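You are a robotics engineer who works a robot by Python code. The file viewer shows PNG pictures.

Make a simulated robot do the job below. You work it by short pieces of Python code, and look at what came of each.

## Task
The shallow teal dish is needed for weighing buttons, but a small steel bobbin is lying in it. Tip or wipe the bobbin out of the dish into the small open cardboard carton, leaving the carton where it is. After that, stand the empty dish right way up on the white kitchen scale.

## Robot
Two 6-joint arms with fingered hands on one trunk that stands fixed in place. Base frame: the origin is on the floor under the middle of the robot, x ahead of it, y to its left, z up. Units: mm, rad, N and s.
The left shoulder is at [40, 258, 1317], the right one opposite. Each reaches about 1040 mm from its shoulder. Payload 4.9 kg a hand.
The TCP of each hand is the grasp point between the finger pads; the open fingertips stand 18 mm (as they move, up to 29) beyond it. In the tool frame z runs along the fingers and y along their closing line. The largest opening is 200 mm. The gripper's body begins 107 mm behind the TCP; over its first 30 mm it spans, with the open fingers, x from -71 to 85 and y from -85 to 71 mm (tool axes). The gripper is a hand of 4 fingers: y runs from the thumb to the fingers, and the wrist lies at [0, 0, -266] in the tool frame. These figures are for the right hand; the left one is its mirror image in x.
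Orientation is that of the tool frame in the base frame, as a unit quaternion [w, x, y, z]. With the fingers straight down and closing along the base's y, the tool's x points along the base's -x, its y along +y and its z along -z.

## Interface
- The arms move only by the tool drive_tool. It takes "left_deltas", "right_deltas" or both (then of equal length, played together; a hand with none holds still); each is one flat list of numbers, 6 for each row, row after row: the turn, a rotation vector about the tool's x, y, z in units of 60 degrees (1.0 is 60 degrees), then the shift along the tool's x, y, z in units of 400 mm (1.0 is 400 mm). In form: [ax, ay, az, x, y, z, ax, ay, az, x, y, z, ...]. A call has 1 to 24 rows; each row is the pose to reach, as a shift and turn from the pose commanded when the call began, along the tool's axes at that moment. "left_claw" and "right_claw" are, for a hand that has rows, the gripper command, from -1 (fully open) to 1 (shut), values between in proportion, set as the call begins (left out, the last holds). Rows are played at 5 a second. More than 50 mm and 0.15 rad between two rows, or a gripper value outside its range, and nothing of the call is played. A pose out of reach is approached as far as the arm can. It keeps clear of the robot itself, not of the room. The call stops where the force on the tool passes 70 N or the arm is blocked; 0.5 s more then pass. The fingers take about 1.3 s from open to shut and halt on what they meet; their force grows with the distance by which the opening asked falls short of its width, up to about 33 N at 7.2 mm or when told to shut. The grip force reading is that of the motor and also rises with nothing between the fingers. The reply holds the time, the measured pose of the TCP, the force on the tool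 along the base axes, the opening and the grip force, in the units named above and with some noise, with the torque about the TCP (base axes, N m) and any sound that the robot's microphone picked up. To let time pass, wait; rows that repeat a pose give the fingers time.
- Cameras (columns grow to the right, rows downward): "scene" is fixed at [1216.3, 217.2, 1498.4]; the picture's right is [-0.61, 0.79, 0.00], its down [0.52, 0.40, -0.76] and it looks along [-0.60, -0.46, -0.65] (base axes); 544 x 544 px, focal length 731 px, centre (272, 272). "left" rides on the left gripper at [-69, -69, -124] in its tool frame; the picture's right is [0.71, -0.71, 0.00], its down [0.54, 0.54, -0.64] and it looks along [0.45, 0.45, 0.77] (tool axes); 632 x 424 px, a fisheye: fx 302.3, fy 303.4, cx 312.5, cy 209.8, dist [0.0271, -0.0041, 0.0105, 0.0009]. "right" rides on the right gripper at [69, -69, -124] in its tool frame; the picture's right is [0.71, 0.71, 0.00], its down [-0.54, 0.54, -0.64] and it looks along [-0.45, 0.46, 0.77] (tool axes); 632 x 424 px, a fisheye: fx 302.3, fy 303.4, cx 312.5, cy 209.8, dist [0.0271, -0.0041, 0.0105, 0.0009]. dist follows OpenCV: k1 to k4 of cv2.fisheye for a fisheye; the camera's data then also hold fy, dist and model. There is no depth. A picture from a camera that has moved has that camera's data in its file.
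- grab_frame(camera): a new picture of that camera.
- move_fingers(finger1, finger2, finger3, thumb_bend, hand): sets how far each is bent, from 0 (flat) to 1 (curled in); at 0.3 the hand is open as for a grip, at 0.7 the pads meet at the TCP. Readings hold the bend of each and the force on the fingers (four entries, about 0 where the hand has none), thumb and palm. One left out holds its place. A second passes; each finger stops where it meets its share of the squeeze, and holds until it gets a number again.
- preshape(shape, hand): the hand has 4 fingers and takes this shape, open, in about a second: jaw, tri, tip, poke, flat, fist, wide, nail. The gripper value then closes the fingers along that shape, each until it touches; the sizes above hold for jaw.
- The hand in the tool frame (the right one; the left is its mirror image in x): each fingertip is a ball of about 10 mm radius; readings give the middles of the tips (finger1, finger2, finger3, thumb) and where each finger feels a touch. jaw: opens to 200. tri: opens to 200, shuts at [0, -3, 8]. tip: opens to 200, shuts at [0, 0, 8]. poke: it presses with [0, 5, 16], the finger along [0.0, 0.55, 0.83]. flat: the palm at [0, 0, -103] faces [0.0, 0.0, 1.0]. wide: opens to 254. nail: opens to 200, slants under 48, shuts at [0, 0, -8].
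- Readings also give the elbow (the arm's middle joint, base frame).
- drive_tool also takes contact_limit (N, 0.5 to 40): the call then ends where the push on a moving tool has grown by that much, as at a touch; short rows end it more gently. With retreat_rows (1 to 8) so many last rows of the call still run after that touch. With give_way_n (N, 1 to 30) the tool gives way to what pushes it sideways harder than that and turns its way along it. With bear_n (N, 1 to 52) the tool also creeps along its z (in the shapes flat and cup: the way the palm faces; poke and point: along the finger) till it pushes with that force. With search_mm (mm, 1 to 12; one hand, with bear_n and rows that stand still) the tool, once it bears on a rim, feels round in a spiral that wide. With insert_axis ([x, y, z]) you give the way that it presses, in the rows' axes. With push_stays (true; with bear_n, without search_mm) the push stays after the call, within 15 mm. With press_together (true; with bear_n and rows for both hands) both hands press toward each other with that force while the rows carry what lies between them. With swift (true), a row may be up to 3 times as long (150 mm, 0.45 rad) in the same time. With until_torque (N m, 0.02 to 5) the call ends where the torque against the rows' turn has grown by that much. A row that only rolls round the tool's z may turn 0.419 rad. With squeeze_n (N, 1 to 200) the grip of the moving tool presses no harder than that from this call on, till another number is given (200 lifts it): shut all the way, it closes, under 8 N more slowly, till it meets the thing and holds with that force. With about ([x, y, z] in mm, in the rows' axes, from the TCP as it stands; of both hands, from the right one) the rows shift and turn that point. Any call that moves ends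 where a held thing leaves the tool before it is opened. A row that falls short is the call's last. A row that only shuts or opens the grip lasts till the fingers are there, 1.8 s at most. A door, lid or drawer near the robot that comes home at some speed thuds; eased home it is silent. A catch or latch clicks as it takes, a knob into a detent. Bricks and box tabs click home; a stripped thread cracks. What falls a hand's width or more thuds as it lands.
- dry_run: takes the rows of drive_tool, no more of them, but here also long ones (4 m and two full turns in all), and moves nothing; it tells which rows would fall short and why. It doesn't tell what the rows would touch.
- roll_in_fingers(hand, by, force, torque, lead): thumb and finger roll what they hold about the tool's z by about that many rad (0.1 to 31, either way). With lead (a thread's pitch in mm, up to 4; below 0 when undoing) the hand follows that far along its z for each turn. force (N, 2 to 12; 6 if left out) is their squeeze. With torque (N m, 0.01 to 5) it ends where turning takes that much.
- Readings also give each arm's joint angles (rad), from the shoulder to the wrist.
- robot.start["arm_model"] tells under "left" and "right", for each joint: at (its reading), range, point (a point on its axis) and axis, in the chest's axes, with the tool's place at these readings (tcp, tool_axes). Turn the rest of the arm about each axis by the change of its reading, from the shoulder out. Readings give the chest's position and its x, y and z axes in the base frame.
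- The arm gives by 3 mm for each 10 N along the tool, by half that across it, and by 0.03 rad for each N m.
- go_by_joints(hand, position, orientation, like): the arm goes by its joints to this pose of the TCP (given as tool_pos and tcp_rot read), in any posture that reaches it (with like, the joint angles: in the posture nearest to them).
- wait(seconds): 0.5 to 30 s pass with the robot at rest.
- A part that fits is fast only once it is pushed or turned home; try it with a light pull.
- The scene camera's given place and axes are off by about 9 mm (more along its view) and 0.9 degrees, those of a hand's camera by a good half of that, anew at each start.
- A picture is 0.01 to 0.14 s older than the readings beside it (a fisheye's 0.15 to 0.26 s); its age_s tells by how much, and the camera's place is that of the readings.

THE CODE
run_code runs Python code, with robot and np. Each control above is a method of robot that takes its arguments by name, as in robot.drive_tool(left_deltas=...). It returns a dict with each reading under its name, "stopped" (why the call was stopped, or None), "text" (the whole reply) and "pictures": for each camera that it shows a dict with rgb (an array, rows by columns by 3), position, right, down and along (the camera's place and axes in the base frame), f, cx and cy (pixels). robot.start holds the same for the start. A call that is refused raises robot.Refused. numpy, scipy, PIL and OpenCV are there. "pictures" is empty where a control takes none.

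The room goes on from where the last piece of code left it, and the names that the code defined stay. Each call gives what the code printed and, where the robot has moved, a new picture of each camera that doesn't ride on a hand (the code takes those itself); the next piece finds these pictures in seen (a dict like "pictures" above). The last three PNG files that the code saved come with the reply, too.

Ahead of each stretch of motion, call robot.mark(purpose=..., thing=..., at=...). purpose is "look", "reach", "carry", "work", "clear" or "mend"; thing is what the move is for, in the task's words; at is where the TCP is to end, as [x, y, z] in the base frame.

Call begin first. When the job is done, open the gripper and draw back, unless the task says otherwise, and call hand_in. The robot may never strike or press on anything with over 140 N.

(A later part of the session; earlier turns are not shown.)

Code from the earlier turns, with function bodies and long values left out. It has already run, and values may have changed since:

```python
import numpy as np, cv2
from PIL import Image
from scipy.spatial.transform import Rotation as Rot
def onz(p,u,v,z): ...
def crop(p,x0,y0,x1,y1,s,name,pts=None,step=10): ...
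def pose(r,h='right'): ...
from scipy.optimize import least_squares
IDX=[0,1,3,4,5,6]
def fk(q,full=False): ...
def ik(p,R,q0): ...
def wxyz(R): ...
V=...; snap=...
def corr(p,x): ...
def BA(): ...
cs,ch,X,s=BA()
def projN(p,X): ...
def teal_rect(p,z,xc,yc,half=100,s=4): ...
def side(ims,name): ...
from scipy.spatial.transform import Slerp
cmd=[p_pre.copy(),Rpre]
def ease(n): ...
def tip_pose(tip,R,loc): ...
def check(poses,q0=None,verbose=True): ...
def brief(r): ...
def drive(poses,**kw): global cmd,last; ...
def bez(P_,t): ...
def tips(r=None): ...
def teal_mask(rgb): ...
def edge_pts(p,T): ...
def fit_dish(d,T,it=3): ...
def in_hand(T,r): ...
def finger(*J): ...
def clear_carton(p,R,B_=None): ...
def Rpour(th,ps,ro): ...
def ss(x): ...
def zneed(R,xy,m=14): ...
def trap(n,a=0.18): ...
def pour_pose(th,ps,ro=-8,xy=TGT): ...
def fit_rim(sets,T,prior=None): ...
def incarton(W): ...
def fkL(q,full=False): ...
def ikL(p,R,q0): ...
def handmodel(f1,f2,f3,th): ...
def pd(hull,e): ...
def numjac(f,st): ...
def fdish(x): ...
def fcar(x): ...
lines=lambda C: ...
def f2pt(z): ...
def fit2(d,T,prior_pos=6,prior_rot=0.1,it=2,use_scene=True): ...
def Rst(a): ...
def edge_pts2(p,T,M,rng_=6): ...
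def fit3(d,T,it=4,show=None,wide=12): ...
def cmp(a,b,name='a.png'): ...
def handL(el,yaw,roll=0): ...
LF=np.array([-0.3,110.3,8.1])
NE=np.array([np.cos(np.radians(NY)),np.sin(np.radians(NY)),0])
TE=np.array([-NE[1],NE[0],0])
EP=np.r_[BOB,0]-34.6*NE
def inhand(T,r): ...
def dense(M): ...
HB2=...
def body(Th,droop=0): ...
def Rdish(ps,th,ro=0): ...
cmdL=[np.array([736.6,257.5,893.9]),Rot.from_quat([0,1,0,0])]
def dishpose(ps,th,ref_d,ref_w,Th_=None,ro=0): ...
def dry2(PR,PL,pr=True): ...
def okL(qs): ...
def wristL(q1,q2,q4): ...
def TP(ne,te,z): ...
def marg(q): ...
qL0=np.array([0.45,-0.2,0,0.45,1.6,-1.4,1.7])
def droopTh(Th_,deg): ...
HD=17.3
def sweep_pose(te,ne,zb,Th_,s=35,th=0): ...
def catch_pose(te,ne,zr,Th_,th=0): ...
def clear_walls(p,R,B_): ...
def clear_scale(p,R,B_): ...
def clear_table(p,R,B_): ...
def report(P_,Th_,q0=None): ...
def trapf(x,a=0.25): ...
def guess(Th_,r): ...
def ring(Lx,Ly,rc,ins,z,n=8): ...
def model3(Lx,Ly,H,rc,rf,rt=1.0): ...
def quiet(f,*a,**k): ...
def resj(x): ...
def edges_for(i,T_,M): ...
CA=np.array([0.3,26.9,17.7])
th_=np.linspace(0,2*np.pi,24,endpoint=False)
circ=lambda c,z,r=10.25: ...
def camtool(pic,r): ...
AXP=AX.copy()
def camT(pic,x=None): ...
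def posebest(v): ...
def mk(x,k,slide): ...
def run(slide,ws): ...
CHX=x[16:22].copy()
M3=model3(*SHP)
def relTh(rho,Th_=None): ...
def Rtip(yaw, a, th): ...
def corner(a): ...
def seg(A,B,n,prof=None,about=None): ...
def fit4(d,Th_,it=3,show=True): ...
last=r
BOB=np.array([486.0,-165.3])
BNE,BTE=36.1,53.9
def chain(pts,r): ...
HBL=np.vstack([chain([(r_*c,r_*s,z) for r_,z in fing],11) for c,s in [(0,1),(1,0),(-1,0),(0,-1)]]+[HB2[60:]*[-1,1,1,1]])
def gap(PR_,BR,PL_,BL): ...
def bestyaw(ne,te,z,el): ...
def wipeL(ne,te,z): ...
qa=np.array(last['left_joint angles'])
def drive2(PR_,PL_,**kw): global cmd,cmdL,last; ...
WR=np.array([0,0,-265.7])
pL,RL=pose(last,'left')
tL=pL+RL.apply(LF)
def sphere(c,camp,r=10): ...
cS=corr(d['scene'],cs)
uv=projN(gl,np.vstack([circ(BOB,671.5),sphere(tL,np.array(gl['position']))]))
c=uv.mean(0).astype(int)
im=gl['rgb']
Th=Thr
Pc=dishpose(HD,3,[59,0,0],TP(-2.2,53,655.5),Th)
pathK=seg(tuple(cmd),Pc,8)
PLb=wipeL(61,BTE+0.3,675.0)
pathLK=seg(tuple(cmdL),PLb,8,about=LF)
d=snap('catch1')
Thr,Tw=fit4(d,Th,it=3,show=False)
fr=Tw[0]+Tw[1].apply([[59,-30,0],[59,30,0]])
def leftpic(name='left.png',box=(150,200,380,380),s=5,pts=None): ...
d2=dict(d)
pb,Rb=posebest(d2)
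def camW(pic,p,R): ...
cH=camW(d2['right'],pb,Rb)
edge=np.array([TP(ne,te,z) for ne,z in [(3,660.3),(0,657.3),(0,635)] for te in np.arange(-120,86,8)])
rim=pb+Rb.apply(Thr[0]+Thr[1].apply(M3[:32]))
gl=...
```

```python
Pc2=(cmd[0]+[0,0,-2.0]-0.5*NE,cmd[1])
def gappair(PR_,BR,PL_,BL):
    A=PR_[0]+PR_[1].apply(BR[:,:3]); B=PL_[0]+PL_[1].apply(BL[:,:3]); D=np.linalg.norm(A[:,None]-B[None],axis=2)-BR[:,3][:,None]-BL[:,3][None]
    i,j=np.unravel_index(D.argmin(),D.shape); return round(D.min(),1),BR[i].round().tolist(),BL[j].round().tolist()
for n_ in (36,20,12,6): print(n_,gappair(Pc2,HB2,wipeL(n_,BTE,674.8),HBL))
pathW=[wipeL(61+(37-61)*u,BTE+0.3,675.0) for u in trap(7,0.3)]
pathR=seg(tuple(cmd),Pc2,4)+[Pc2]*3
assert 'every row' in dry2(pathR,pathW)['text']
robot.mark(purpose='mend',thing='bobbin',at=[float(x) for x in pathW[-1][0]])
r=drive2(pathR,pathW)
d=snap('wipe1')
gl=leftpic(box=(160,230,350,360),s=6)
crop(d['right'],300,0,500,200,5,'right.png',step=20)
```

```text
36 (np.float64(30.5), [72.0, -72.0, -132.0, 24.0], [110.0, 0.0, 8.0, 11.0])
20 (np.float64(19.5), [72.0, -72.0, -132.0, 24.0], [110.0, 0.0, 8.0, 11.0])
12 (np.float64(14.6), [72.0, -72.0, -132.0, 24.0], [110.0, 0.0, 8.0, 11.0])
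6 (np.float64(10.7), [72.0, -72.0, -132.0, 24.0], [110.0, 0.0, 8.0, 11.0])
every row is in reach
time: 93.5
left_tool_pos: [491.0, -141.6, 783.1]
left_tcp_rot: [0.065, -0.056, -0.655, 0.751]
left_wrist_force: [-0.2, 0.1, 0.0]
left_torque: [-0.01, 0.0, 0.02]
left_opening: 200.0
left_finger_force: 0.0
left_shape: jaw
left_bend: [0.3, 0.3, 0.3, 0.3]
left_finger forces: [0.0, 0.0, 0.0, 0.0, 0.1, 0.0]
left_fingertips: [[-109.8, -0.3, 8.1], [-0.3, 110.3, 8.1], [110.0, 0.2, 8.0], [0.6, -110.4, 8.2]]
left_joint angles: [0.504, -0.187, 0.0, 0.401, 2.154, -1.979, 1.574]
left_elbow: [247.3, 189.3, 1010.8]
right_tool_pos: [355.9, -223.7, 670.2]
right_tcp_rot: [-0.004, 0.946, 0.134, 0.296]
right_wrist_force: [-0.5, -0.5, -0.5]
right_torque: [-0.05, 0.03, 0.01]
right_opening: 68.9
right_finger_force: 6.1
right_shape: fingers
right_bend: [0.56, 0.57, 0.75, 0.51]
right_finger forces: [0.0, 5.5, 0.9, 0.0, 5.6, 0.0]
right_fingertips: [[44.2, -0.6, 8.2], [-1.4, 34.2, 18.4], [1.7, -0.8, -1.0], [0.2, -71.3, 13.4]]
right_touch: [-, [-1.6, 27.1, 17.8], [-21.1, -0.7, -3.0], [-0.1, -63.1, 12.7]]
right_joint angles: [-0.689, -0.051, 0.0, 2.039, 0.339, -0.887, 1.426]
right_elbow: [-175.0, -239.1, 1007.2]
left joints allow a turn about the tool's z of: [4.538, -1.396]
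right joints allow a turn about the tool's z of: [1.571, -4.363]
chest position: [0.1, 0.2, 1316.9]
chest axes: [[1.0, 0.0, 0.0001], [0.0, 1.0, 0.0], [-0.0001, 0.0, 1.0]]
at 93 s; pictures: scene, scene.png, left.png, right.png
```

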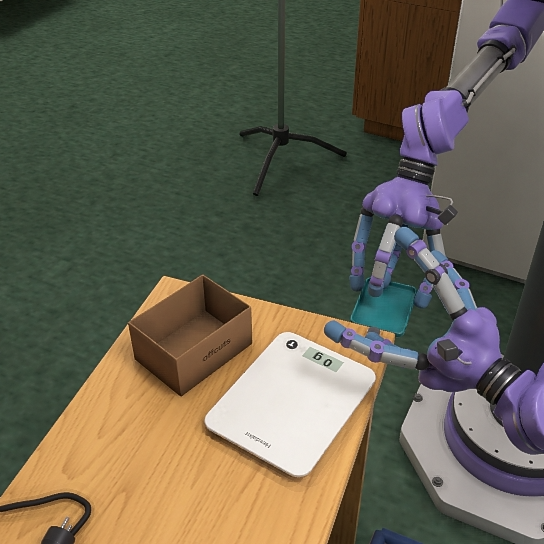

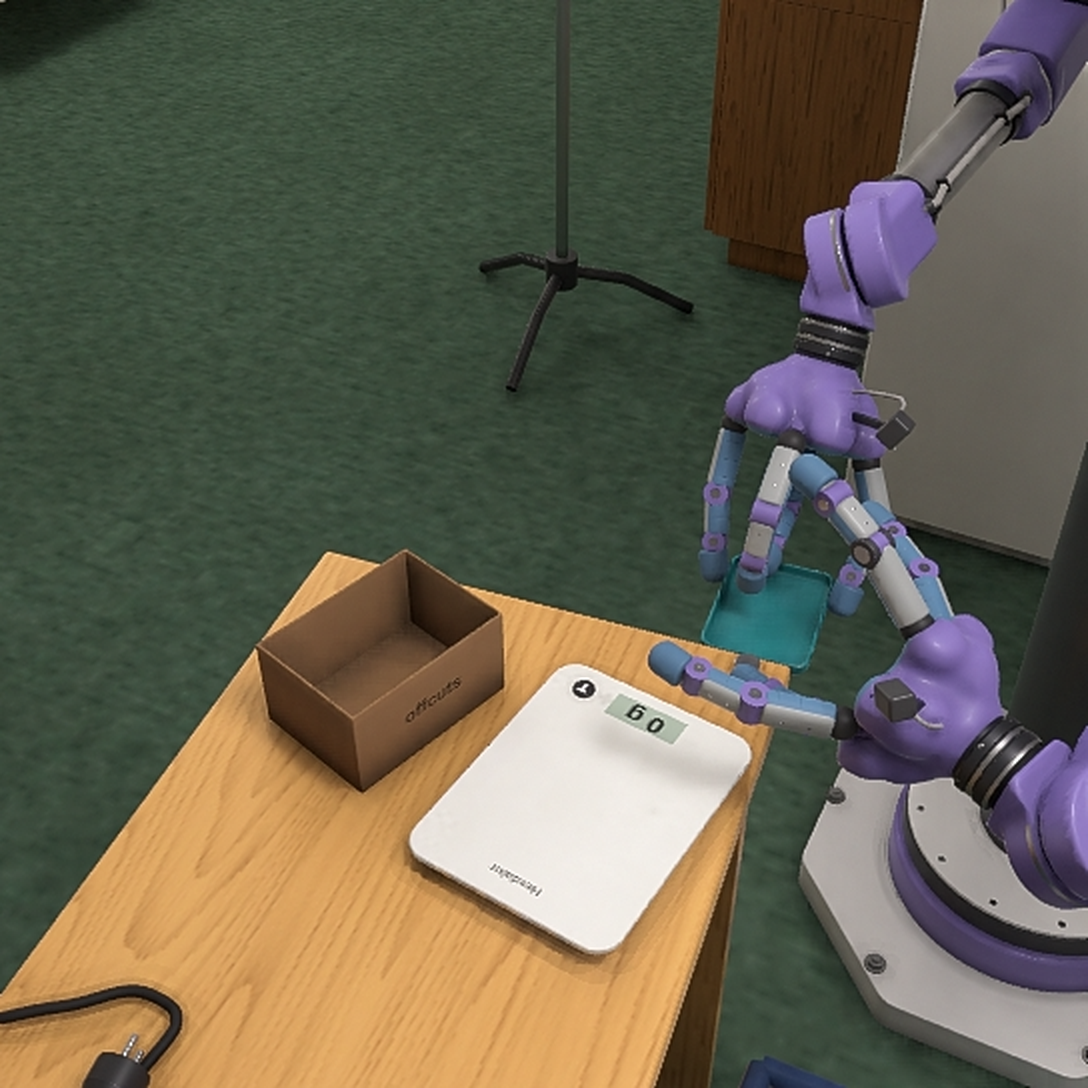

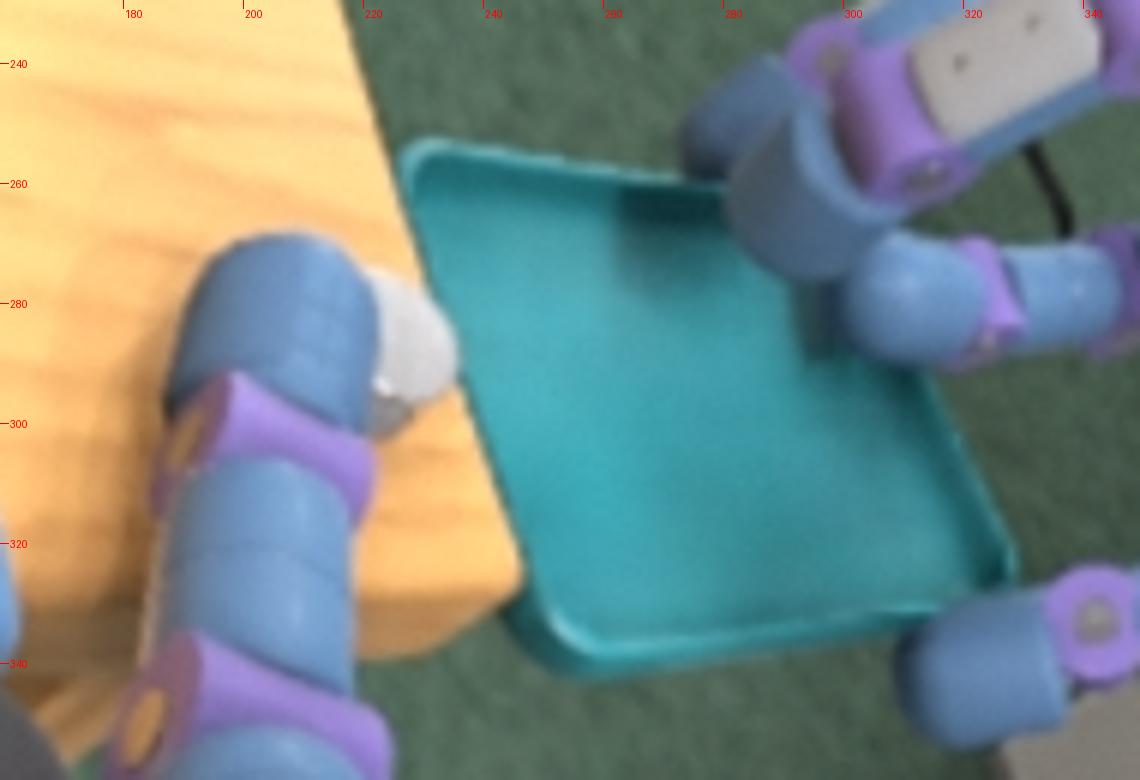

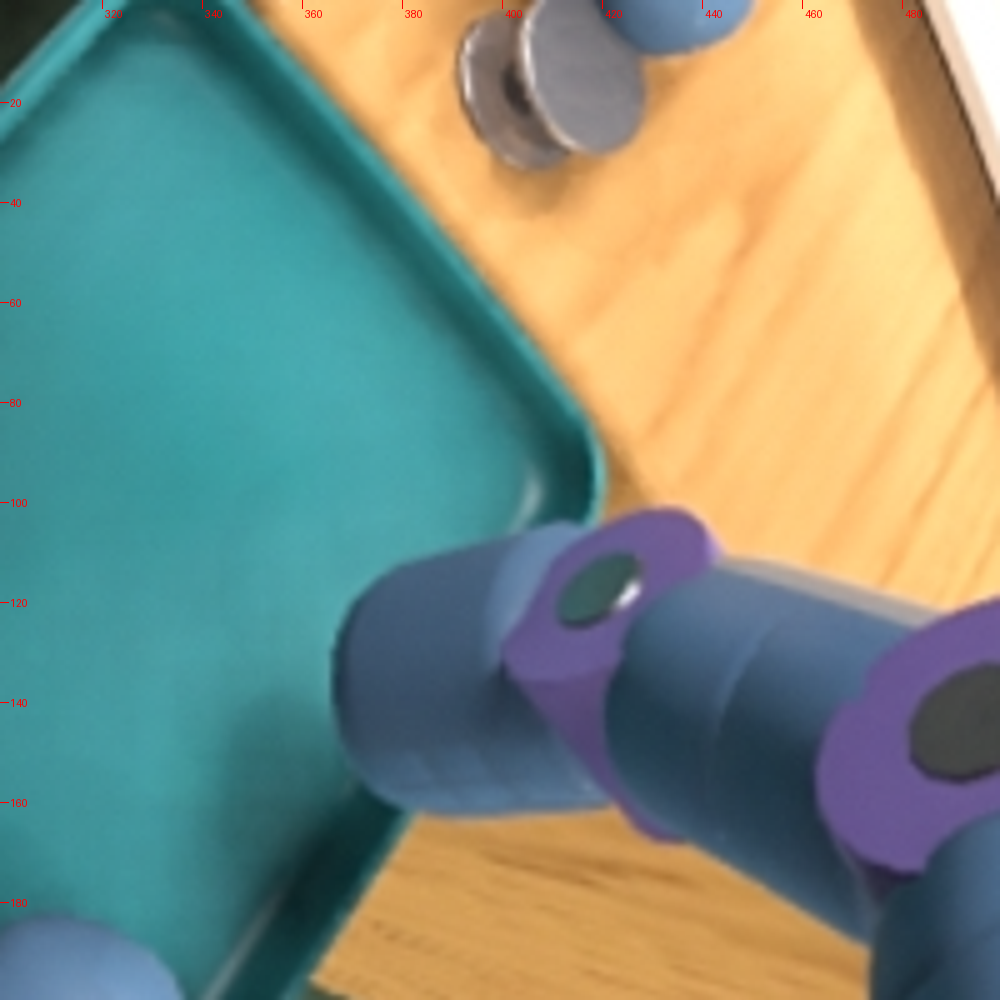

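```python
pb,Rb=posebest(d); cH=camW(d['right'],pb,Rb)
P_=onz(cH,416.3,13.8,671.5); print('bobbin',round((P_-EP)@NE,1),round((P_-EP)@TE,1))
Pc3=(cmd[0]+[0,0,-2.5],cmd[1])
pathW=[wipeL(37+(11-37)*u,BTE+0.3,675.0-0.8*u) for u in trap(10,0.3)]
pathR=seg(tuple(cmd),Pc3,3)+[Pc3]*7
assert 'every row' in dry2(pathR,pathW)['text']
robot.mark(purpose='mend',thing='bobbin',at=[float(x) for x in pathW[-1][0]])
r=drive2(pathR,pathW)
d=snap('wipe2')
gl=leftpic(box=(160,230,350,360),s=6)
crop(d['right'],300,0,500,200,5,'right.png',step=20)
```

```text
bobbin 17.4 55.9
every row is in reach
time: 95.6
left_tool_pos: [467.5, -148.7, 781.1]
left_tcp_rot: [0.096, -0.081, -0.651, 0.749]
left_wrist_force: [0.0, 0.6, -0.5]
left_torque: [-0.04, 0.02, -0.03]
left_opening: 200.0
left_finger_force: 0.1
left_shape: jaw
left_bend: [0.3, 0.3, 0.3, 0.3]
left_finger forces: [0.0, 0.0, 0.0, 0.0, 0.0, 0.1]
left_fingertips: [[-109.8, -0.3, 8.1], [-0.3, 110.3, 8.1], [110.0, 0.2, 8.0], [0.6, -110.4, 8.2]]
left_joint angles: [0.525, -0.202, 0.0, 0.351, 2.136, -2.044, 1.592]
left_elbow: [251.3, 182.4, 1019.2]
right_tool_pos: [358.1, -223.9, 667.1]
right_tcp_rot: [-0.003, 0.946, 0.133, 0.296]
right_wrist_force: [0.6, -0.3, -0.3]
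right_torque: [-0.02, 0.08, 0.04]
right_opening: 68.9
right_finger_force: 5.7
right_shape: fingers
right_bend: [0.56, 0.57, 0.75, 0.51]
right_finger forces: [0.0, 5.4, 1.3, 0.0, 5.7, 0.1]
right_fingertips: [[44.2, -0.6, 8.2], [-1.4, 34.2, 18.4], [0.9, 0.5, -0.2], [0.2, -71.3, 13.4]]
right_touch: [-, [-1.0, 26.9, 18.3], [-21.1, 0.3, -2.4], [-0.3, -62.8, 12.5]]
right_joint angles: [-0.686, -0.051, 0.0, 2.03, 0.337, -0.881, 1.424]
right_elbow: [-169.7, -237.5, 1009.9]
left joints allow a turn about the tool's z of: [4.538, -1.571]
right joints allow a turn about the tool's z of: [1.571, -4.363]
chest position: [0.4, 0.2, 1316.9]
chest axes: [[1.0, 0.0, -0.0001], [0.0, 1.0, 0.0], [0.0001, 0.0, 1.0]]
at 96 s; pictures: scene, scene.png, left.png, right.png
```

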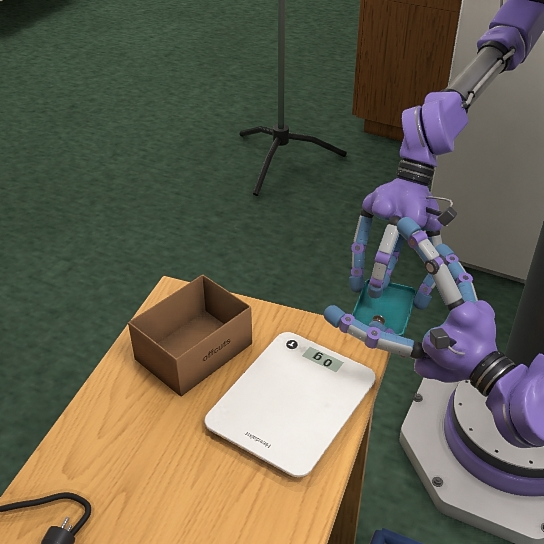

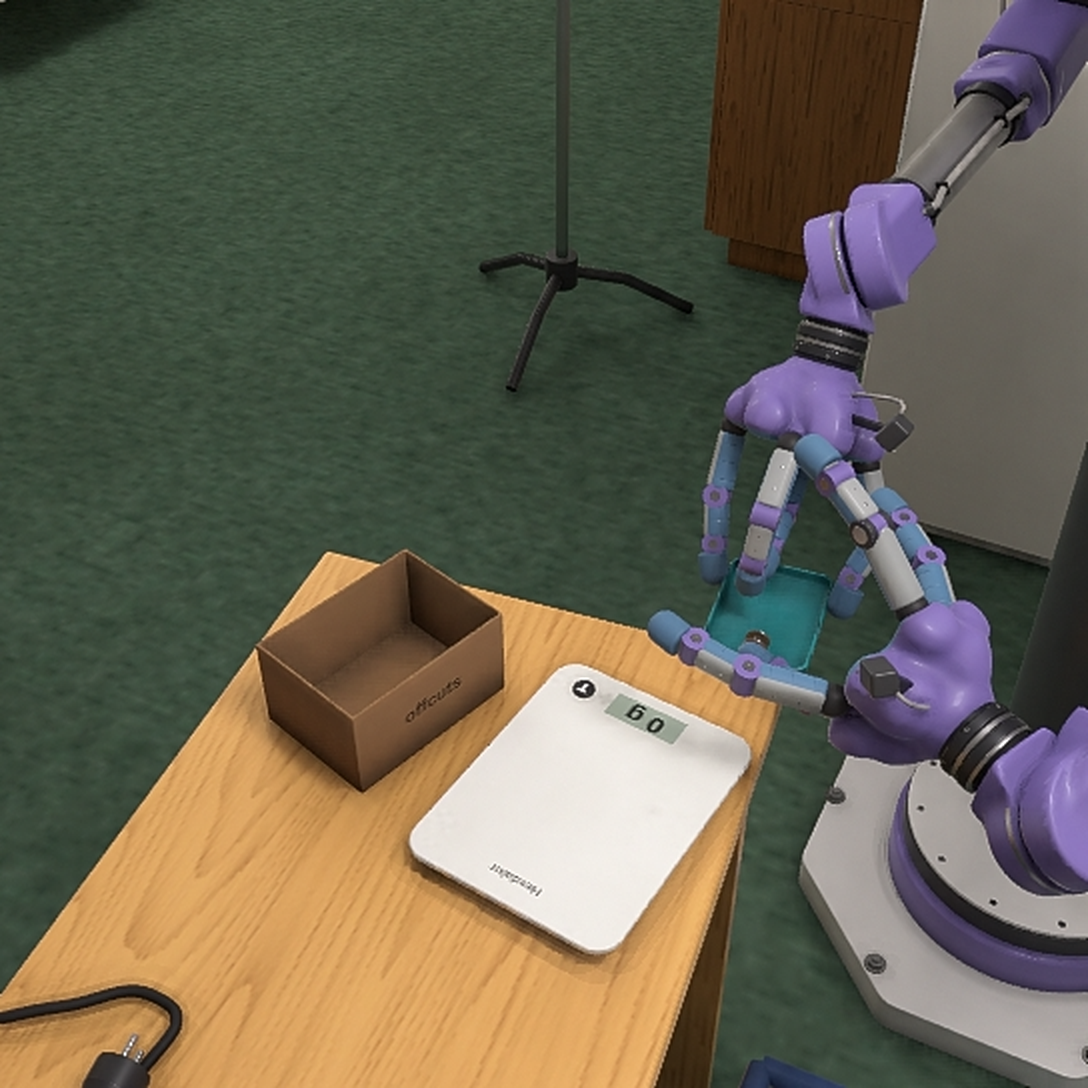

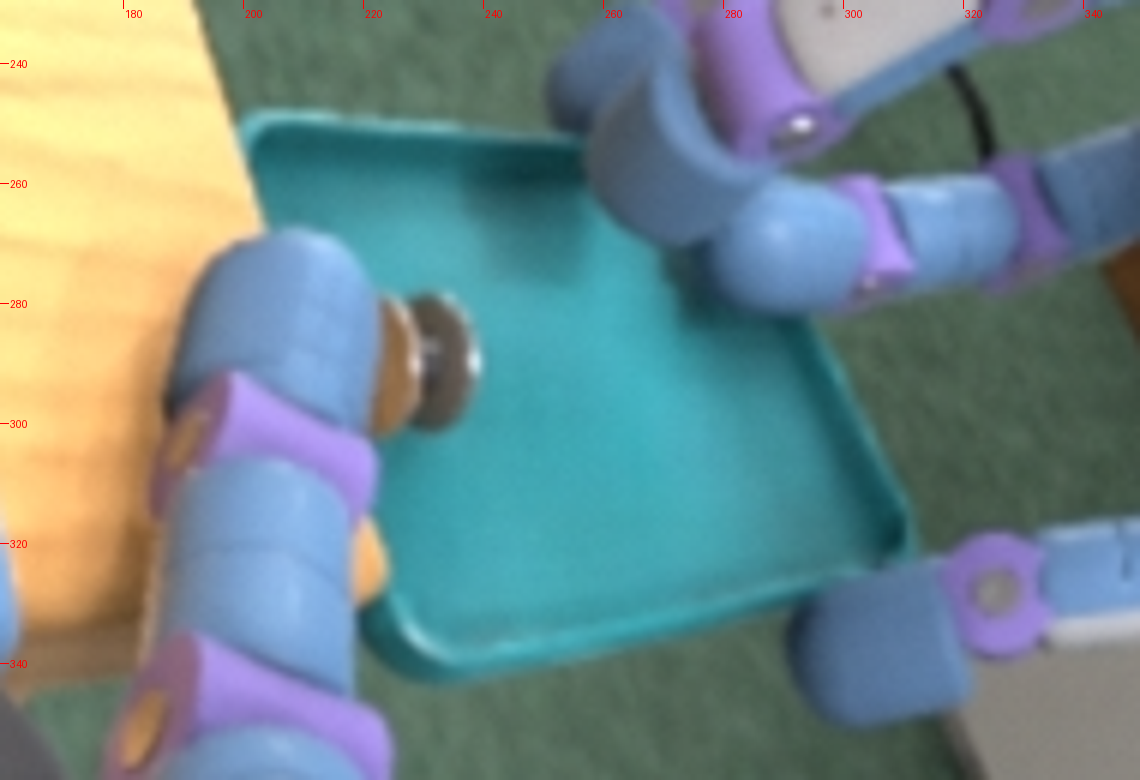

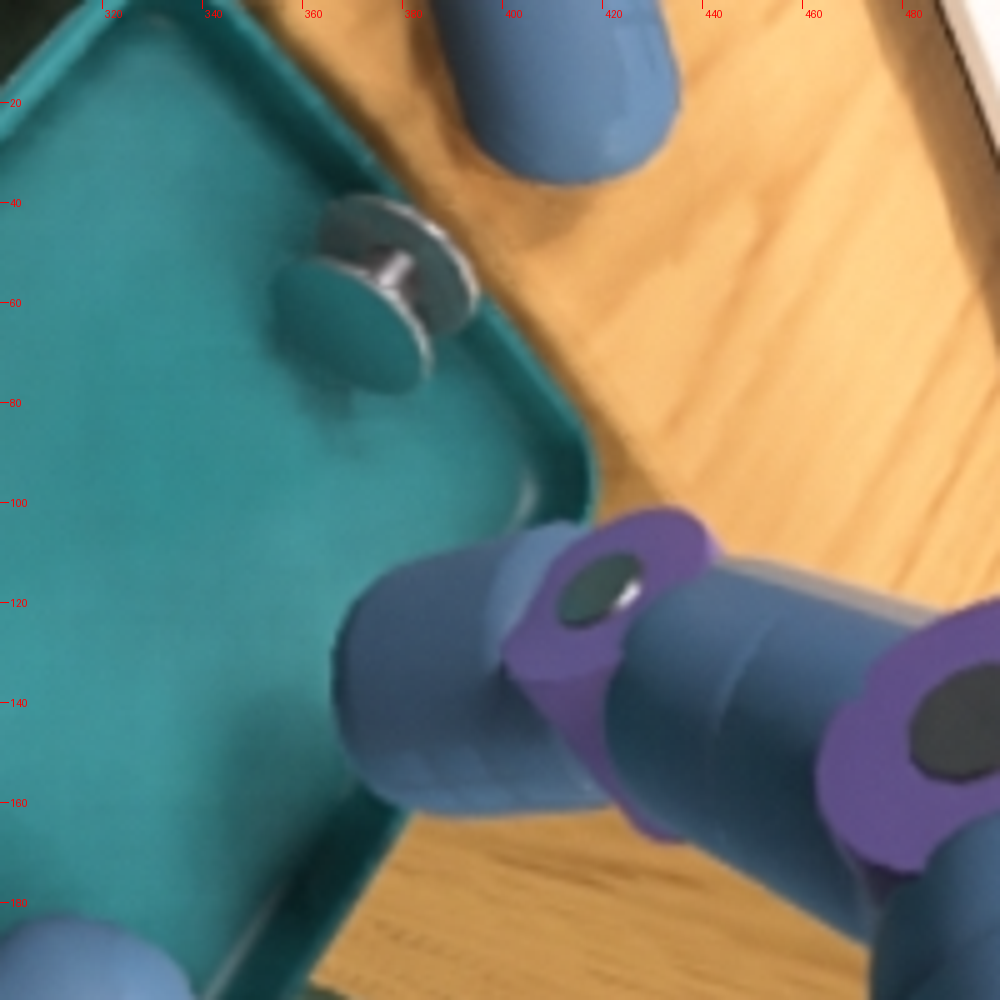

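```python
d=snap('in_dish')
def fitH(d,Th_,it=3):
    cH=camT(d['right'],CHX); a,b=Th_
    for k in range(it):
        eH=edge_pts2(cH,(a,b),M3,12 if k<it-1 else 6)
        def g(x):
            D=Rot.from_rotvec(AXP*x[0]); a2=CA+D.apply(a-CA); b2=D*b
            return a2+b2.apply([x[1],0,x[2]]),b2*Rot.from_rotvec([x[3],0,x[4]])
        def f(x):
            a2,b2=g(x); return np.r_[x[1:5]/np.array([3,3,.05,.05]),pd(projN(cH,b2.apply(M3)+a2),eH)]
        st=np.array([.002,.1,.1,.002,.002]); s=least_squares(f,np.zeros(5),jac=numjac(f,st),loss='soft_l1',x_scale=st); a,b=g(s.x)
    s_ax=b.apply([1,0,0]); p,R=posebest(d)
    print(d['tag'],len(eH),'rms',np.sqrt(np.mean(s.fun**2)).round(2),'rho',np.degrees(np.arctan2(s_ax[0],s_ax[2])).round(1),'tips',b.inv().apply(np.array(d['r']['right_fingertips'])[[1,3]]-a).round(1).tolist(),'world',(p+R.apply(a)).round(1),(R*b).as_euler('ZYX',degrees=True).round(1))
    return (a,b)
for v in V[29:]: Thr=fitH(v,Th)
Th=Thr; B_=body(Th)
def pourpose(yaw,a,th,lip,ED_=np.array([59,22,0.])):
    Rd=Rtip(yaw,a,th); R=Rd*Th[1].inv(); c=np.array(lip,float)-Rd.apply(ED_); return (c-R.apply(Th[0]),R)
for a in (10,20,30):
  for th,z in ((45,748),(65,735),(85,728),(100,728),(118,735)):
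    out=[]
    for yaw in range(20,181,10):
        P_=pourpose(yaw,a,th,[655,-380,z]); q,e=ik(*P_,np.array([.2,.2,0,1.5,.3,-1.6,0.3]))
        if e<0.5 and q[1]>-0.05: out.append((yaw,q[IDX].round(2).tolist(),round(clear_walls(*P_,B_))))
    print(a,th,out[:1],out[2:3],out[4:5])
```

```text
rested 104 rms 0.61 rho 54.6 tips [[-33.9, -54.2, -5.0], [-30.7, 51.5, -7.2]] world [ 482.2 -283.5  675.2] [16.9  4.8  0.6]
f3set 103 rms 0.58 rho 55.7 tips [[-33.9, -54.3, -5.0], [-30.8, 51.5, -7.1]] world [ 481.8 -283.6  675.6] [16.8  3.7  0.5]
swept 106 rms 0.71 rho 54.5 tips [[-33.8, -54.3, -5.1], [-30.8, 51.5, -7.2]] world [ 464.9 -226.7  675.8] [16.7  4.9  0.4]
f3set2 104 rms 0.68 rho 54.8 tips [[-33.8, -54.3, -5.0], [-30.7, 51.5, -7.3]] world [ 464.9 -226.7  676. ] [16.7  4.6  0.6]
catch0 109 rms 0.96 rho 53.1 tips [[-34.4, -54.4, -4.3], [-31.1, 51.2, -7.6]] world [ 388.4 -195.2  675.1] [ 16.9 -13.8   1.2]
catch1 106 rms 0.65 rho 53.8 tips [[-33.9, -54.3, -4.4], [-30.6, 51.2, -7.0]] world [ 391.7 -192.   660.8] [17.4  2.3  0.1]
wipe1 106 rms 0.58 rho 54.9 tips [[-34.3, -54.2, -4.5], [-30.6, 51.3, -7.2]] world [ 391.  -193.2  660.5] [17.7  1.1  0.1]
wipe2 98 rms 0.59 rho 54.3 tips [[-34.1, -54.3, -4.1], [-30.6, 51.2, -7.6]] world [ 392.  -193.2  656.4] [17.5  1.8  0.5]
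in_dish 97 rms 0.58 rho 54.3 tips [[-34.1, -54.3, -4.2], [-30.6, 51.2, -7.7]] world [ 392.  -193.2  656.4] [17.5  1.8  0.5]
10 45 [(20, [0.46, 0.23, 1.39, 0.86, -2.42, 1.96], 6)] [(40, [0.45, 0.26, 1.39, 0.78, -2.25, 1.51], 9)] [(60, [0.46, 0.28, 1.37, 0.75, -2.1, 1.08], 17)]
10 65 [(20, [0.78, 0.07, 0.84, 0.56, -2.5, 1.96], 0)] [(40, [0.66, 0.05, 1.03, 0.34, -2.32, 1.5], 2)] [(60, [0.55, 0.04, 1.21, 0.2, -2.12, 1.05], 15)]
10 85 [(120, [0.1, -0.04, 1.69, -0.23, -1.25, -0.22], 16)] [(140, [-0.0, 0.15, 1.79, 0.15, -1.1, -0.61], 5)] [(160, [-0.05, 0.37, 1.79, 0.63, -0.97, -1.01], 1)]
10 100 [(140, [-0.16, 0.05, 1.8, -0.33, -0.68, -0.56], 4)] [(160, [-0.23, 0.35, 1.82, 0.37, -0.5, -1.11], 2)] [(180, [-0.21, 0.59, 1.7, 1.43, -0.51, -2.02], 2)]
10 118 [(140, [-0.25, -0.03, 1.67, -1.6, -0.37, 0.39], 7)] [(160, [-0.33, 0.27, 1.7, -2.7, -0.1, 1.6], 6)] [(180, [-0.3, 0.53, 1.57, -0.73, 0.47, -0.47], 7)]
20 45 [(20, [0.38, 0.18, 1.5, 0.65, -2.31, 1.86], 12)] [(40, [0.35, 0.24, 1.53, 0.64, -2.12, 1.42], 15)] [(60, [0.34, 0.3, 1.52, 0.68, -1.96, 1.01], 24)]
20 65 [(20, [0.62, 0.0, 1.08, 0.31, -2.41, 1.85], 6)] [(40, [0.49, 0.0, 1.28, 0.12, -2.17, 1.36], 12)] [(60, [0.38, 0.03, 1.45, 0.07, -1.93, 0.92], 25)]
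20 85 [(100, [0.06, -0.04, 1.71, -0.34, -1.22, 0.07], 18)] [(120, [-0.04, 0.16, 1.81, 0.05, -1.04, -0.31], 14)] [(140, [-0.09, 0.4, 1.8, 0.54, -0.88, -0.73], 11)]
20 100 [(120, [-0.17, 0.03, 1.79, -0.51, -0.66, -0.22], 15)] [(140, [-0.24, 0.33, 1.82, 0.15, -0.44, -0.74], 10)] [(160, [-0.23, 0.58, 1.7, 1.39, -0.4, -1.84], 10)]
20 118 [(130, [-0.3, 0.08, 1.68, -1.82, -0.3, 0.82], 15)] [(150, [-0.33, 0.38, 1.65, -0.14, 0.23, -0.88], 14)] [(170, [-0.24, 0.58, 1.45, -0.75, 0.68, -0.38], 17)]
30 45 [(20, [0.29, 0.13, 1.61, 0.44, -2.16, 1.74], 17)] [(40, [0.24, 0.24, 1.65, 0.51, -1.96, 1.34], 21)] [(60, [0.23, 0.34, 1.64, 0.64, -1.78, 0.95], 24)]
30 65 [(40, [0.32, -0.04, 1.49, -0.09, -1.94, 1.21], 20)] [(60, [0.21, 0.04, 1.64, -0.01, -1.71, 0.81], 25)] [(80, [0.13, 0.18, 1.72, 0.21, -1.51, 0.45], 16)]
30 85 [(90, [-0.04, 0.01, 1.78, -0.34, -1.07, 0.19], 16)] [(110, [-0.12, 0.27, 1.83, 0.1, -0.87, -0.18], 11)] [(130, [-0.14, 0.51, 1.77, 0.7, -0.68, -0.71], 10)]
30 100 [(100, [-0.19, -0.01, 1.77, -0.77, -0.65, 0.18], 16)] [(120, [-0.27, 0.3, 1.8, -0.2, -0.38, -0.28], 12)] [(140, [-0.26, 0.56, 1.7, 1.36, -0.26, -1.71], 11)]
30 118 [(110, [-0.29, 0.04, 1.64, -1.95, -0.43, 1.12], 17)] [(130, [-0.33, 0.33, 1.63, 0.19, 0.3, -1.13], 16)] [(150, [-0.26, 0.55, 1.44, -0.57, 0.64, -0.4], 13)]
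at 96 s; pictures: right.png, scene.png
```

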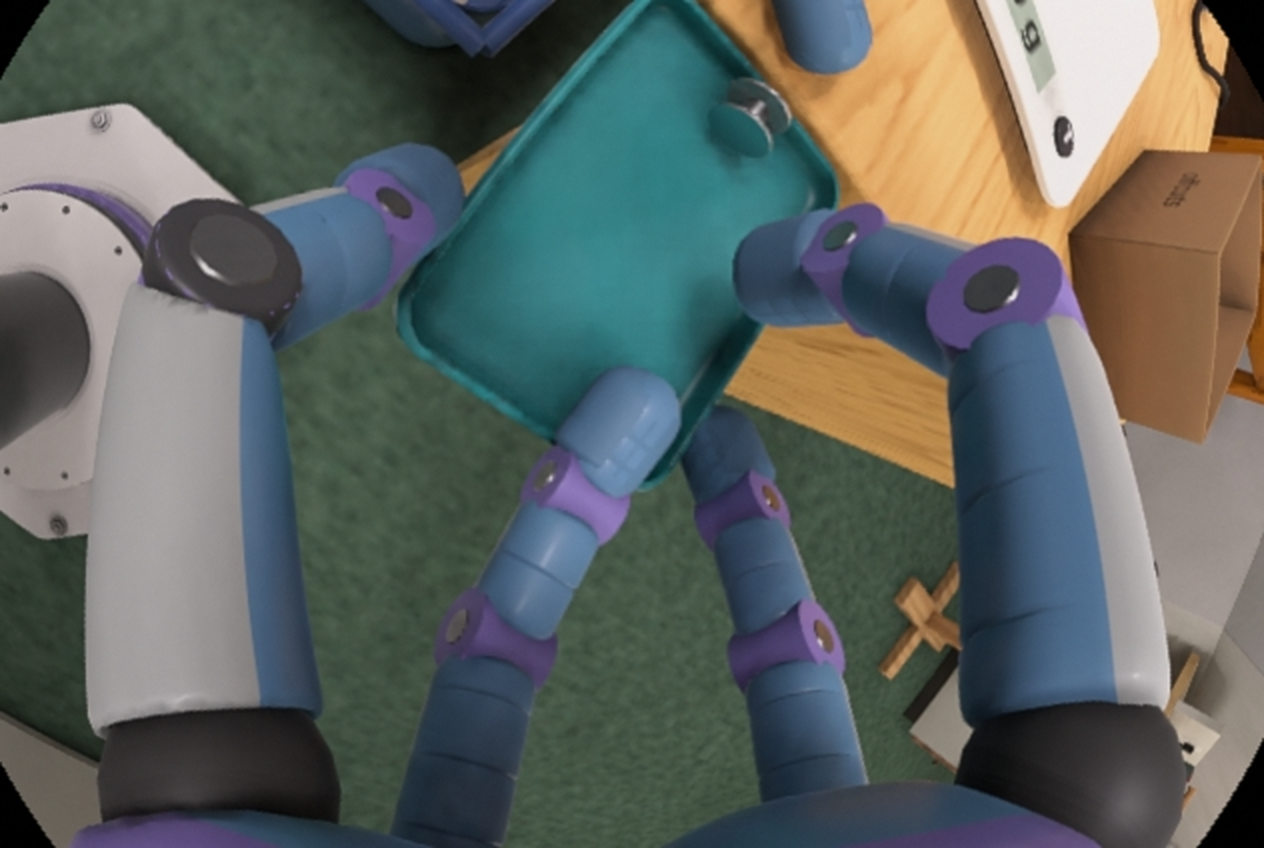

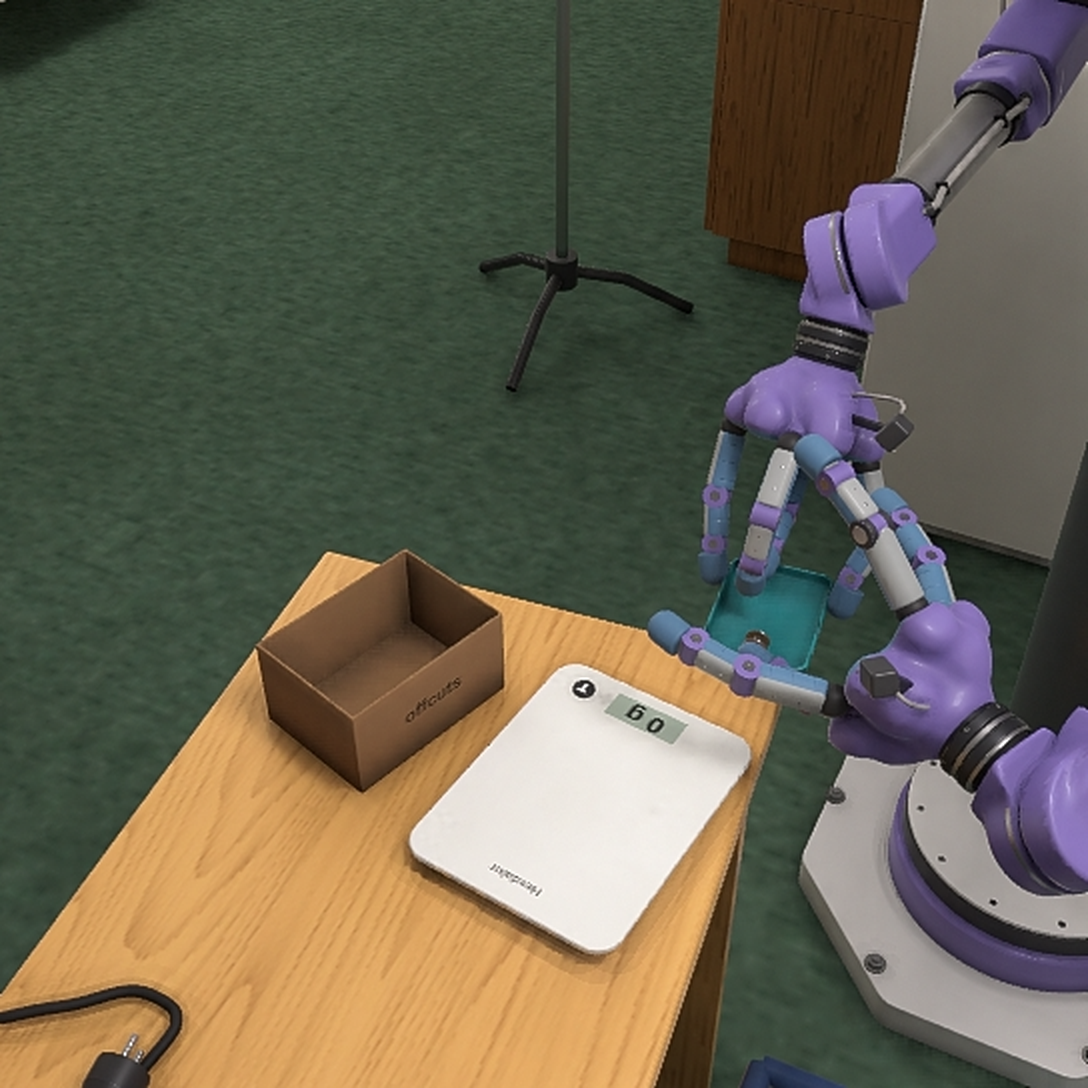

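```python
EDp=np.array([59,22,0.]); LIPH=Th[0]+Th[1].apply(EDp)
lip0=cmd[0]+cmd[1].apply(LIPH); print(lip0.round(1))
PA=pourpose(42,20,7,[650,-386,768]); lip1=PA[0]+PA[1].apply(LIPH)
N=24; sl=Slerp([0,1],Rot.concatenate([cmd[1],PA[1]])); pathA=[]
for k in range(N):
    t=(k+1)/N; u=trapf((t-0.04)/0.96,0.33)
    lip=bez([lip0,lip0-45*NE+[0,0,45],lip0-10*NE+[0,-50,125],[560,-330,790],lip1],u)
    R=sl(trapf((t-0.2)/0.8,0.35)); pathA.append((lip-R.apply(LIPH),R))
qc,_=ikL(*cmdL,qL0); pathLB=[]
for u in trap(18,0.22):
    q=qc+(qa-qc)*u; b_=np.sin(np.pi*u**0.6); q[3]+=0.33*b_; q[0]-=0.16*b_
    p,R=fkL(q); b2=np.sin(np.pi*(1-u)**3); w=p+R.apply(WR)+[0,10*b2,4*b2]
    R=Rot.from_euler('z',-3*b2,degrees=True)*R; pathLB.append((w-R.apply(WR),R))
pathLB+=[pathLB[-1]]*6
report(pathA,Th)
pp=tuple(cmdL); qq=qc; rows_=[]
for PR_,PL_ in zip(pathA,pathLB):
    tp=PL_[0]+PL_[1].apply(LF); qq,e=ikL(*PL_,qq)
    rows_.append((round((tp-EP)@NE),round((tp-EP)@TE),round(tp[2]),round(np.linalg.norm(PL_[0]-pp[0])),round((pp[1].inv()*PL_[1]).magnitude(),3),round(float(marg(qq)),2),round(clear_table(*PL_,HBL)),round(clear_scale(*PL_,HBL)),round(gap(PR_,B_,PL_,HBL)))); pp=PL_
for x_ in rows_[:19]: print(x_)
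r=dry2(pathA,pathLB)
```

```text
[ 442.  -156.5  653. ]
[ 358. -226.  665.] step 0 0.0 dish [18.  2.  0.] clr carton 171.3 scale 93.0 table 3.0 [-0.68 -0.04  2.02  0.33 -0.88  1.42] ik 0.0
[ 358. -226.  666.] step 1 0.0 dish [18.  2.  0.] clr carton 171.9 scale 93.8 table 3.9 [-0.68 -0.04  2.03  0.33 -0.88  1.43] ik 0.0
[ 355. -227.  668.] step 3 0.0 dish [18.  2.  0.] clr carton 173.2 scale 96.0 table 6.2 [-0.69 -0.04  2.04  0.34 -0.88  1.43] ik 0.0
[ 352. -228.  672.] step 5 0.0 dish [18.  2.  0.] clr carton 175.2 scale 99.3 table 9.6 [-0.7  -0.04  2.05  0.34 -0.89  1.43] ik 0.0
[ 349. -230.  678.] step 7 0.0 dish [18.  2.  0.] clr carton 177.2 scale 103.1 table 14.1 [-0.72 -0.03  2.07  0.35 -0.89  1.44] ik 0.0
[ 345. -234.  687.] step 10 0.004 dish [18.  2.  0.] clr carton 178.3 scale 106.6 table 18.6 [-0.73 -0.01  2.1   0.36 -0.91  1.46] ik 0.0
[ 344. -240.  697.] step 12 0.009 dish [18.  2.  0.] clr carton 177.6 scale 108.9 table 25.6 [-0.75  0.03  2.13  0.38 -0.93  1.48] ik 0.0
[ 345. -248.  710.] step 15 0.014 dish [19.  2.  0.] clr carton 173.6 scale 109.2 table 34.9 [-0.75  0.08  2.17  0.41 -0.97  1.52] ik 0.0
[ 350. -260.  724.] step 19 0.019 dish [20.  2. -0.] clr carton 165.2 scale 107.4 table 45.7 [-0.75  0.17  2.2   0.45 -1.    1.58] ik 0.0
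[ 359. -274.  738.] step 22 0.025 dish [22.  3. -0.] clr carton 152.6 scale 103.8 table 56.5 [-0.73  0.29  2.22  0.51 -1.04  1.66] ik 0.0
[ 372. -290.  751.] step 25 0.03 dish [23.  3. -0.] clr carton 136.1 scale 98.7 table 67.2 [-0.7   0.43  2.23  0.58 -1.06  1.74] ik 0.0
[ 389. -309.  763.] step 28 0.034 dish [25.  3. -1.] clr carton 116.6 scale 93.0 table 77.6 [-0.67  0.58  2.22  0.67 -1.05  1.8 ] ik 0.0
[ 409. -329.  773.] step 30 0.035 dish [27.  4. -1.] clr carton 95.4 scale 88.7 table 86.9 [-0.62  0.72  2.2   0.76 -1.03  1.82] ik 0.0
[ 432. -351.  782.] step 33 0.035 dish [29.  4. -1.] clr carton 73.4 scale 88.1 table 94.6 [-0.57  0.83  2.15  0.86 -1.01  1.8 ] ik 0.0
[ 457. -373.  789.] step 34 0.035 dish [31.  4. -1.] clr carton 51.1 scale 88.4 table 100.4 [-0.51  0.9   2.09  0.98 -1.    1.73] ik 0.0
[ 484. -396.  793.] step 36 0.035 dish [33.  5. -2.] clr carton 32.4 scale 88.8 table 104.1 [-0.42  0.91  2.01  1.09 -1.02  1.62] ik 0.0
[ 511. -418.  796.] step 35 0.035 dish [35.  5. -2.] clr carton 27.5 scale 93.8 table 105.6 [-0.33  0.89  1.91  1.2  -1.08  1.5 ] ik 0.0
[ 536. -437.  796.] step 31 0.034 dish [37.  5. -2.] clr carton 26.2 scale 102.5 table 104.2 [-0.23  0.86  1.82  1.28 -1.14  1.39] ik 0.0
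[ 557. -452.  795.] step 26 0.029 dish [38.  6. -2.] clr carton 24.3 scale 110.8 table 102.7 [-0.14  0.82  1.73  1.32 -1.2   1.3 ] ik 0.0
[ 574. -464.  794.] step 21 0.023 dish [40.  6. -2.] clr carton 23.6 scale 117.7 table 101.2 [-0.07  0.78  1.65  1.35 -1.25  1.23] ik 0.0
[ 587. -472.  792.] step 16 0.018 dish [41.  6. -2.] clr carton 23.4 scale 122.9 table 99.5 [-0.02  0.76  1.59  1.36 -1.29  1.18] ik 0.0
[ 596. -478.  791.] step 11 0.013 dish [41.  6. -2.] clr carton 21.6 scale 126.4 table 98.1 [ 0.02  0.74  1.55  1.37 -1.31  1.14] ik 0.0
[ 601. -481.  790.] step 6 0.008 dish [42.  7. -2.] clr carton 20.5 scale 128.4 table 97.2 [ 0.04  0.73  1.52  1.38 -1.32  1.12] ik 0.0
[ 603. -482.  790.] step 2 0.002 dish [42.  7. -2.] clr carton 20.1 scale 129.1 table 96.9 [ 0.05  0.73  1.51  1.38 -1.33  1.11] ik 0.0
(18, 57, 676, 5, 0.037, 0.02, 5, 50, 17)
(28, 67, 679, 10, 0.064, 0.01, 8, 45, 27)
(44, 85, 680, 16, 0.092, 0.02, 9, 41, 45)
(66, 109, 681, 22, 0.118, 0.03, 21, 35, 72)
(95, 134, 680, 25, 0.127, 0.05, 42, 38, 110)
(127, 159, 680, 28, 0.126, 0.07, 65, 64, 147)
(161, 184, 681, 30, 0.127, 0.09, 90, 96, 166)
(195, 212, 686, 33, 0.129, 0.12, 115, 101, 194)
(230, 242, 694, 36, 0.131, 0.13, 115, 110, 214)
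(265, 274, 707, 38, 0.133, 0.16, 123, 128, 231)
(299, 308, 725, 41, 0.134, 0.18, 140, 156, 257)
(331, 344, 748, 43, 0.136, 0.22, 166, 192, 292)
(362, 380, 776, 45, 0.137, 0.26, 200, 213, 334)
(389, 417, 808, 48, 0.138, 0.29, 231, 239, 381)
(411, 449, 841, 43, 0.123, 0.31, 252, 267, 428)
(425, 471, 866, 32, 0.088, 0.32, 271, 290, 465)
(432, 485, 881, 19, 0.053, 0.33, 282, 304, 493)
(434, 489, 887, 6, 0.017, 0.33, 286, 309, 508)
(434, 489, 887, 0, 0.0, 0.33, 286, 309, 516)
every row is in reach
at 96 s; pictures: scene
```

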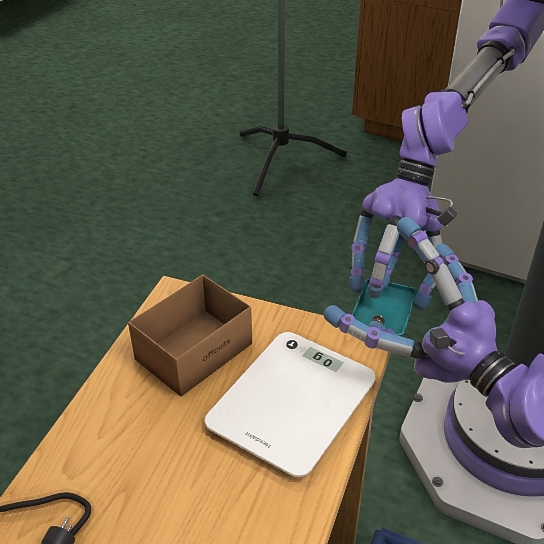

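```python
PA=pourpose(32,20,7,[652,-370,768]); lip1=PA[0]+PA[1].apply(LIPH)
sl=Slerp([0,1],Rot.concatenate([cmd[1],PA[1]])); pathA=[]
for k in range(N):
    t=(k+1)/N; u=trapf((t-0.04)/0.96,0.33)
    lip=bez([lip0,lip0-45*NE+[0,0,45],lip0+[0,-35,125],[570,-305,790],lip1],u)
    R=sl(trapf((t-0.2)/0.8,0.35)); pathA.append((lip-R.apply(LIPH),R))
cl=[(round(clear_walls(p,R,B_)),round(clear_table(p,R,B_)),round(gap((p,R),B_,PL_,HBL))) for (p,R),PL_ in zip(pathA,pathLB)]; print(cl)
assert min(c[0] for c in cl)>15 and min(c[2] for c in cl)>12 and 'every row' in dry2(pathA,pathLB)['text']
robot.mark(purpose='carry',thing='dish with the bobbin',at=[float(x) for x in PA[0]])
r=drive2(pathA,pathLB)
d=snap('over_carton2'); Thr=fitH(d,Th)
```

```text
[(171, 3, 17), (172, 4, 27), (173, 6, 45), (175, 9, 72), (177, 14, 109), (178, 18, 146), (178, 24, 164), (174, 33, 190), (166, 44, 209), (153, 55, 223), (137, 67, 246), (117, 77, 278), (95, 87, 317), (72, 95, 362), (51, 100, 407), (33, 104, 444), (27, 104, 471), (26, 104, 486), (24, 103, 495), (24, 101, 503), (24, 100, 509), (23, 98, 514), (21, 97, 516), (21, 97, 517)]
every row is in reach
time: 100.7
left_tool_pos: [735.6, 260.8, 893.5]
left_tcp_rot: [-0.001, -0.001, 1.0, 0.001]
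left_wrist_force: [0.1, 0.1, -0.9]
left_torque: [0.02, -0.02, 0.01]
left_opening: 200.0
left_finger_force: 0.0
left_shape: jaw
left_bend: [0.3, 0.3, 0.3, 0.3]
left_finger forces: [0.1, 0.0, 0.0, 0.0, 0.1, 0.0]
left_fingertips: [[-109.8, -0.3, 8.1], [-0.3, 110.3, 8.1], [110.0, 0.2, 8.0], [0.6, -110.4, 8.2]]
left_joint angles: [0.853, 0.002, 0.0, 0.958, 0.833, -2.286, 2.403]
left_elbow: [343.6, 260.4, 1094.1]
right_tool_pos: [587.5, -456.2, 789.9]
right_tcp_rot: [-0.007, 0.929, 0.26, 0.262]
right_wrist_force: [0.4, 0.1, -0.8]
right_torque: [-0.01, 0.02, -0.01]
right_opening: 68.9
right_finger_force: 6.3
right_shape: fingers
right_bend: [0.56, 0.57, 0.75, 0.51]
right_finger forces: [0.0, 5.3, 1.1, 0.1, 5.4, 0.1]
right_fingertips: [[44.2, -0.6, 8.2], [-1.4, 34.2, 18.4], [0.9, 0.5, -0.2], [0.2, -71.3, 13.4]]
right_touch: [-, [-0.7, 27.2, 18.0], [-21.1, -0.4, -3.1], [0.6, -63.3, 12.8]]
right_joint angles: [-0.042, 0.705, 0.0, 1.667, 1.196, -1.279, 1.414]
right_elbow: [61.9, -500.8, 1031.0]
left joints allow a turn about the tool's z of: [5.411, -0.524]
right joints allow a turn about the tool's z of: [1.571, -4.363]
chest position: [0.4, 0.2, 1316.9]
chest axes: [[1.0, 0.0, -0.0001], [0.0, 1.0, 0.0], [0.0001, 0.0, 1.0]]
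over_carton2 105 rms 0.83 rho 52.9 tips [[-34.5, -54.4, -5.1], [-31.0, 51.1, -9.7]] world [ 613.7 -419.5  776.2] [31.3  7.8 -1.6]
at 101 s; pictures: scene, right.png, scene.png
```

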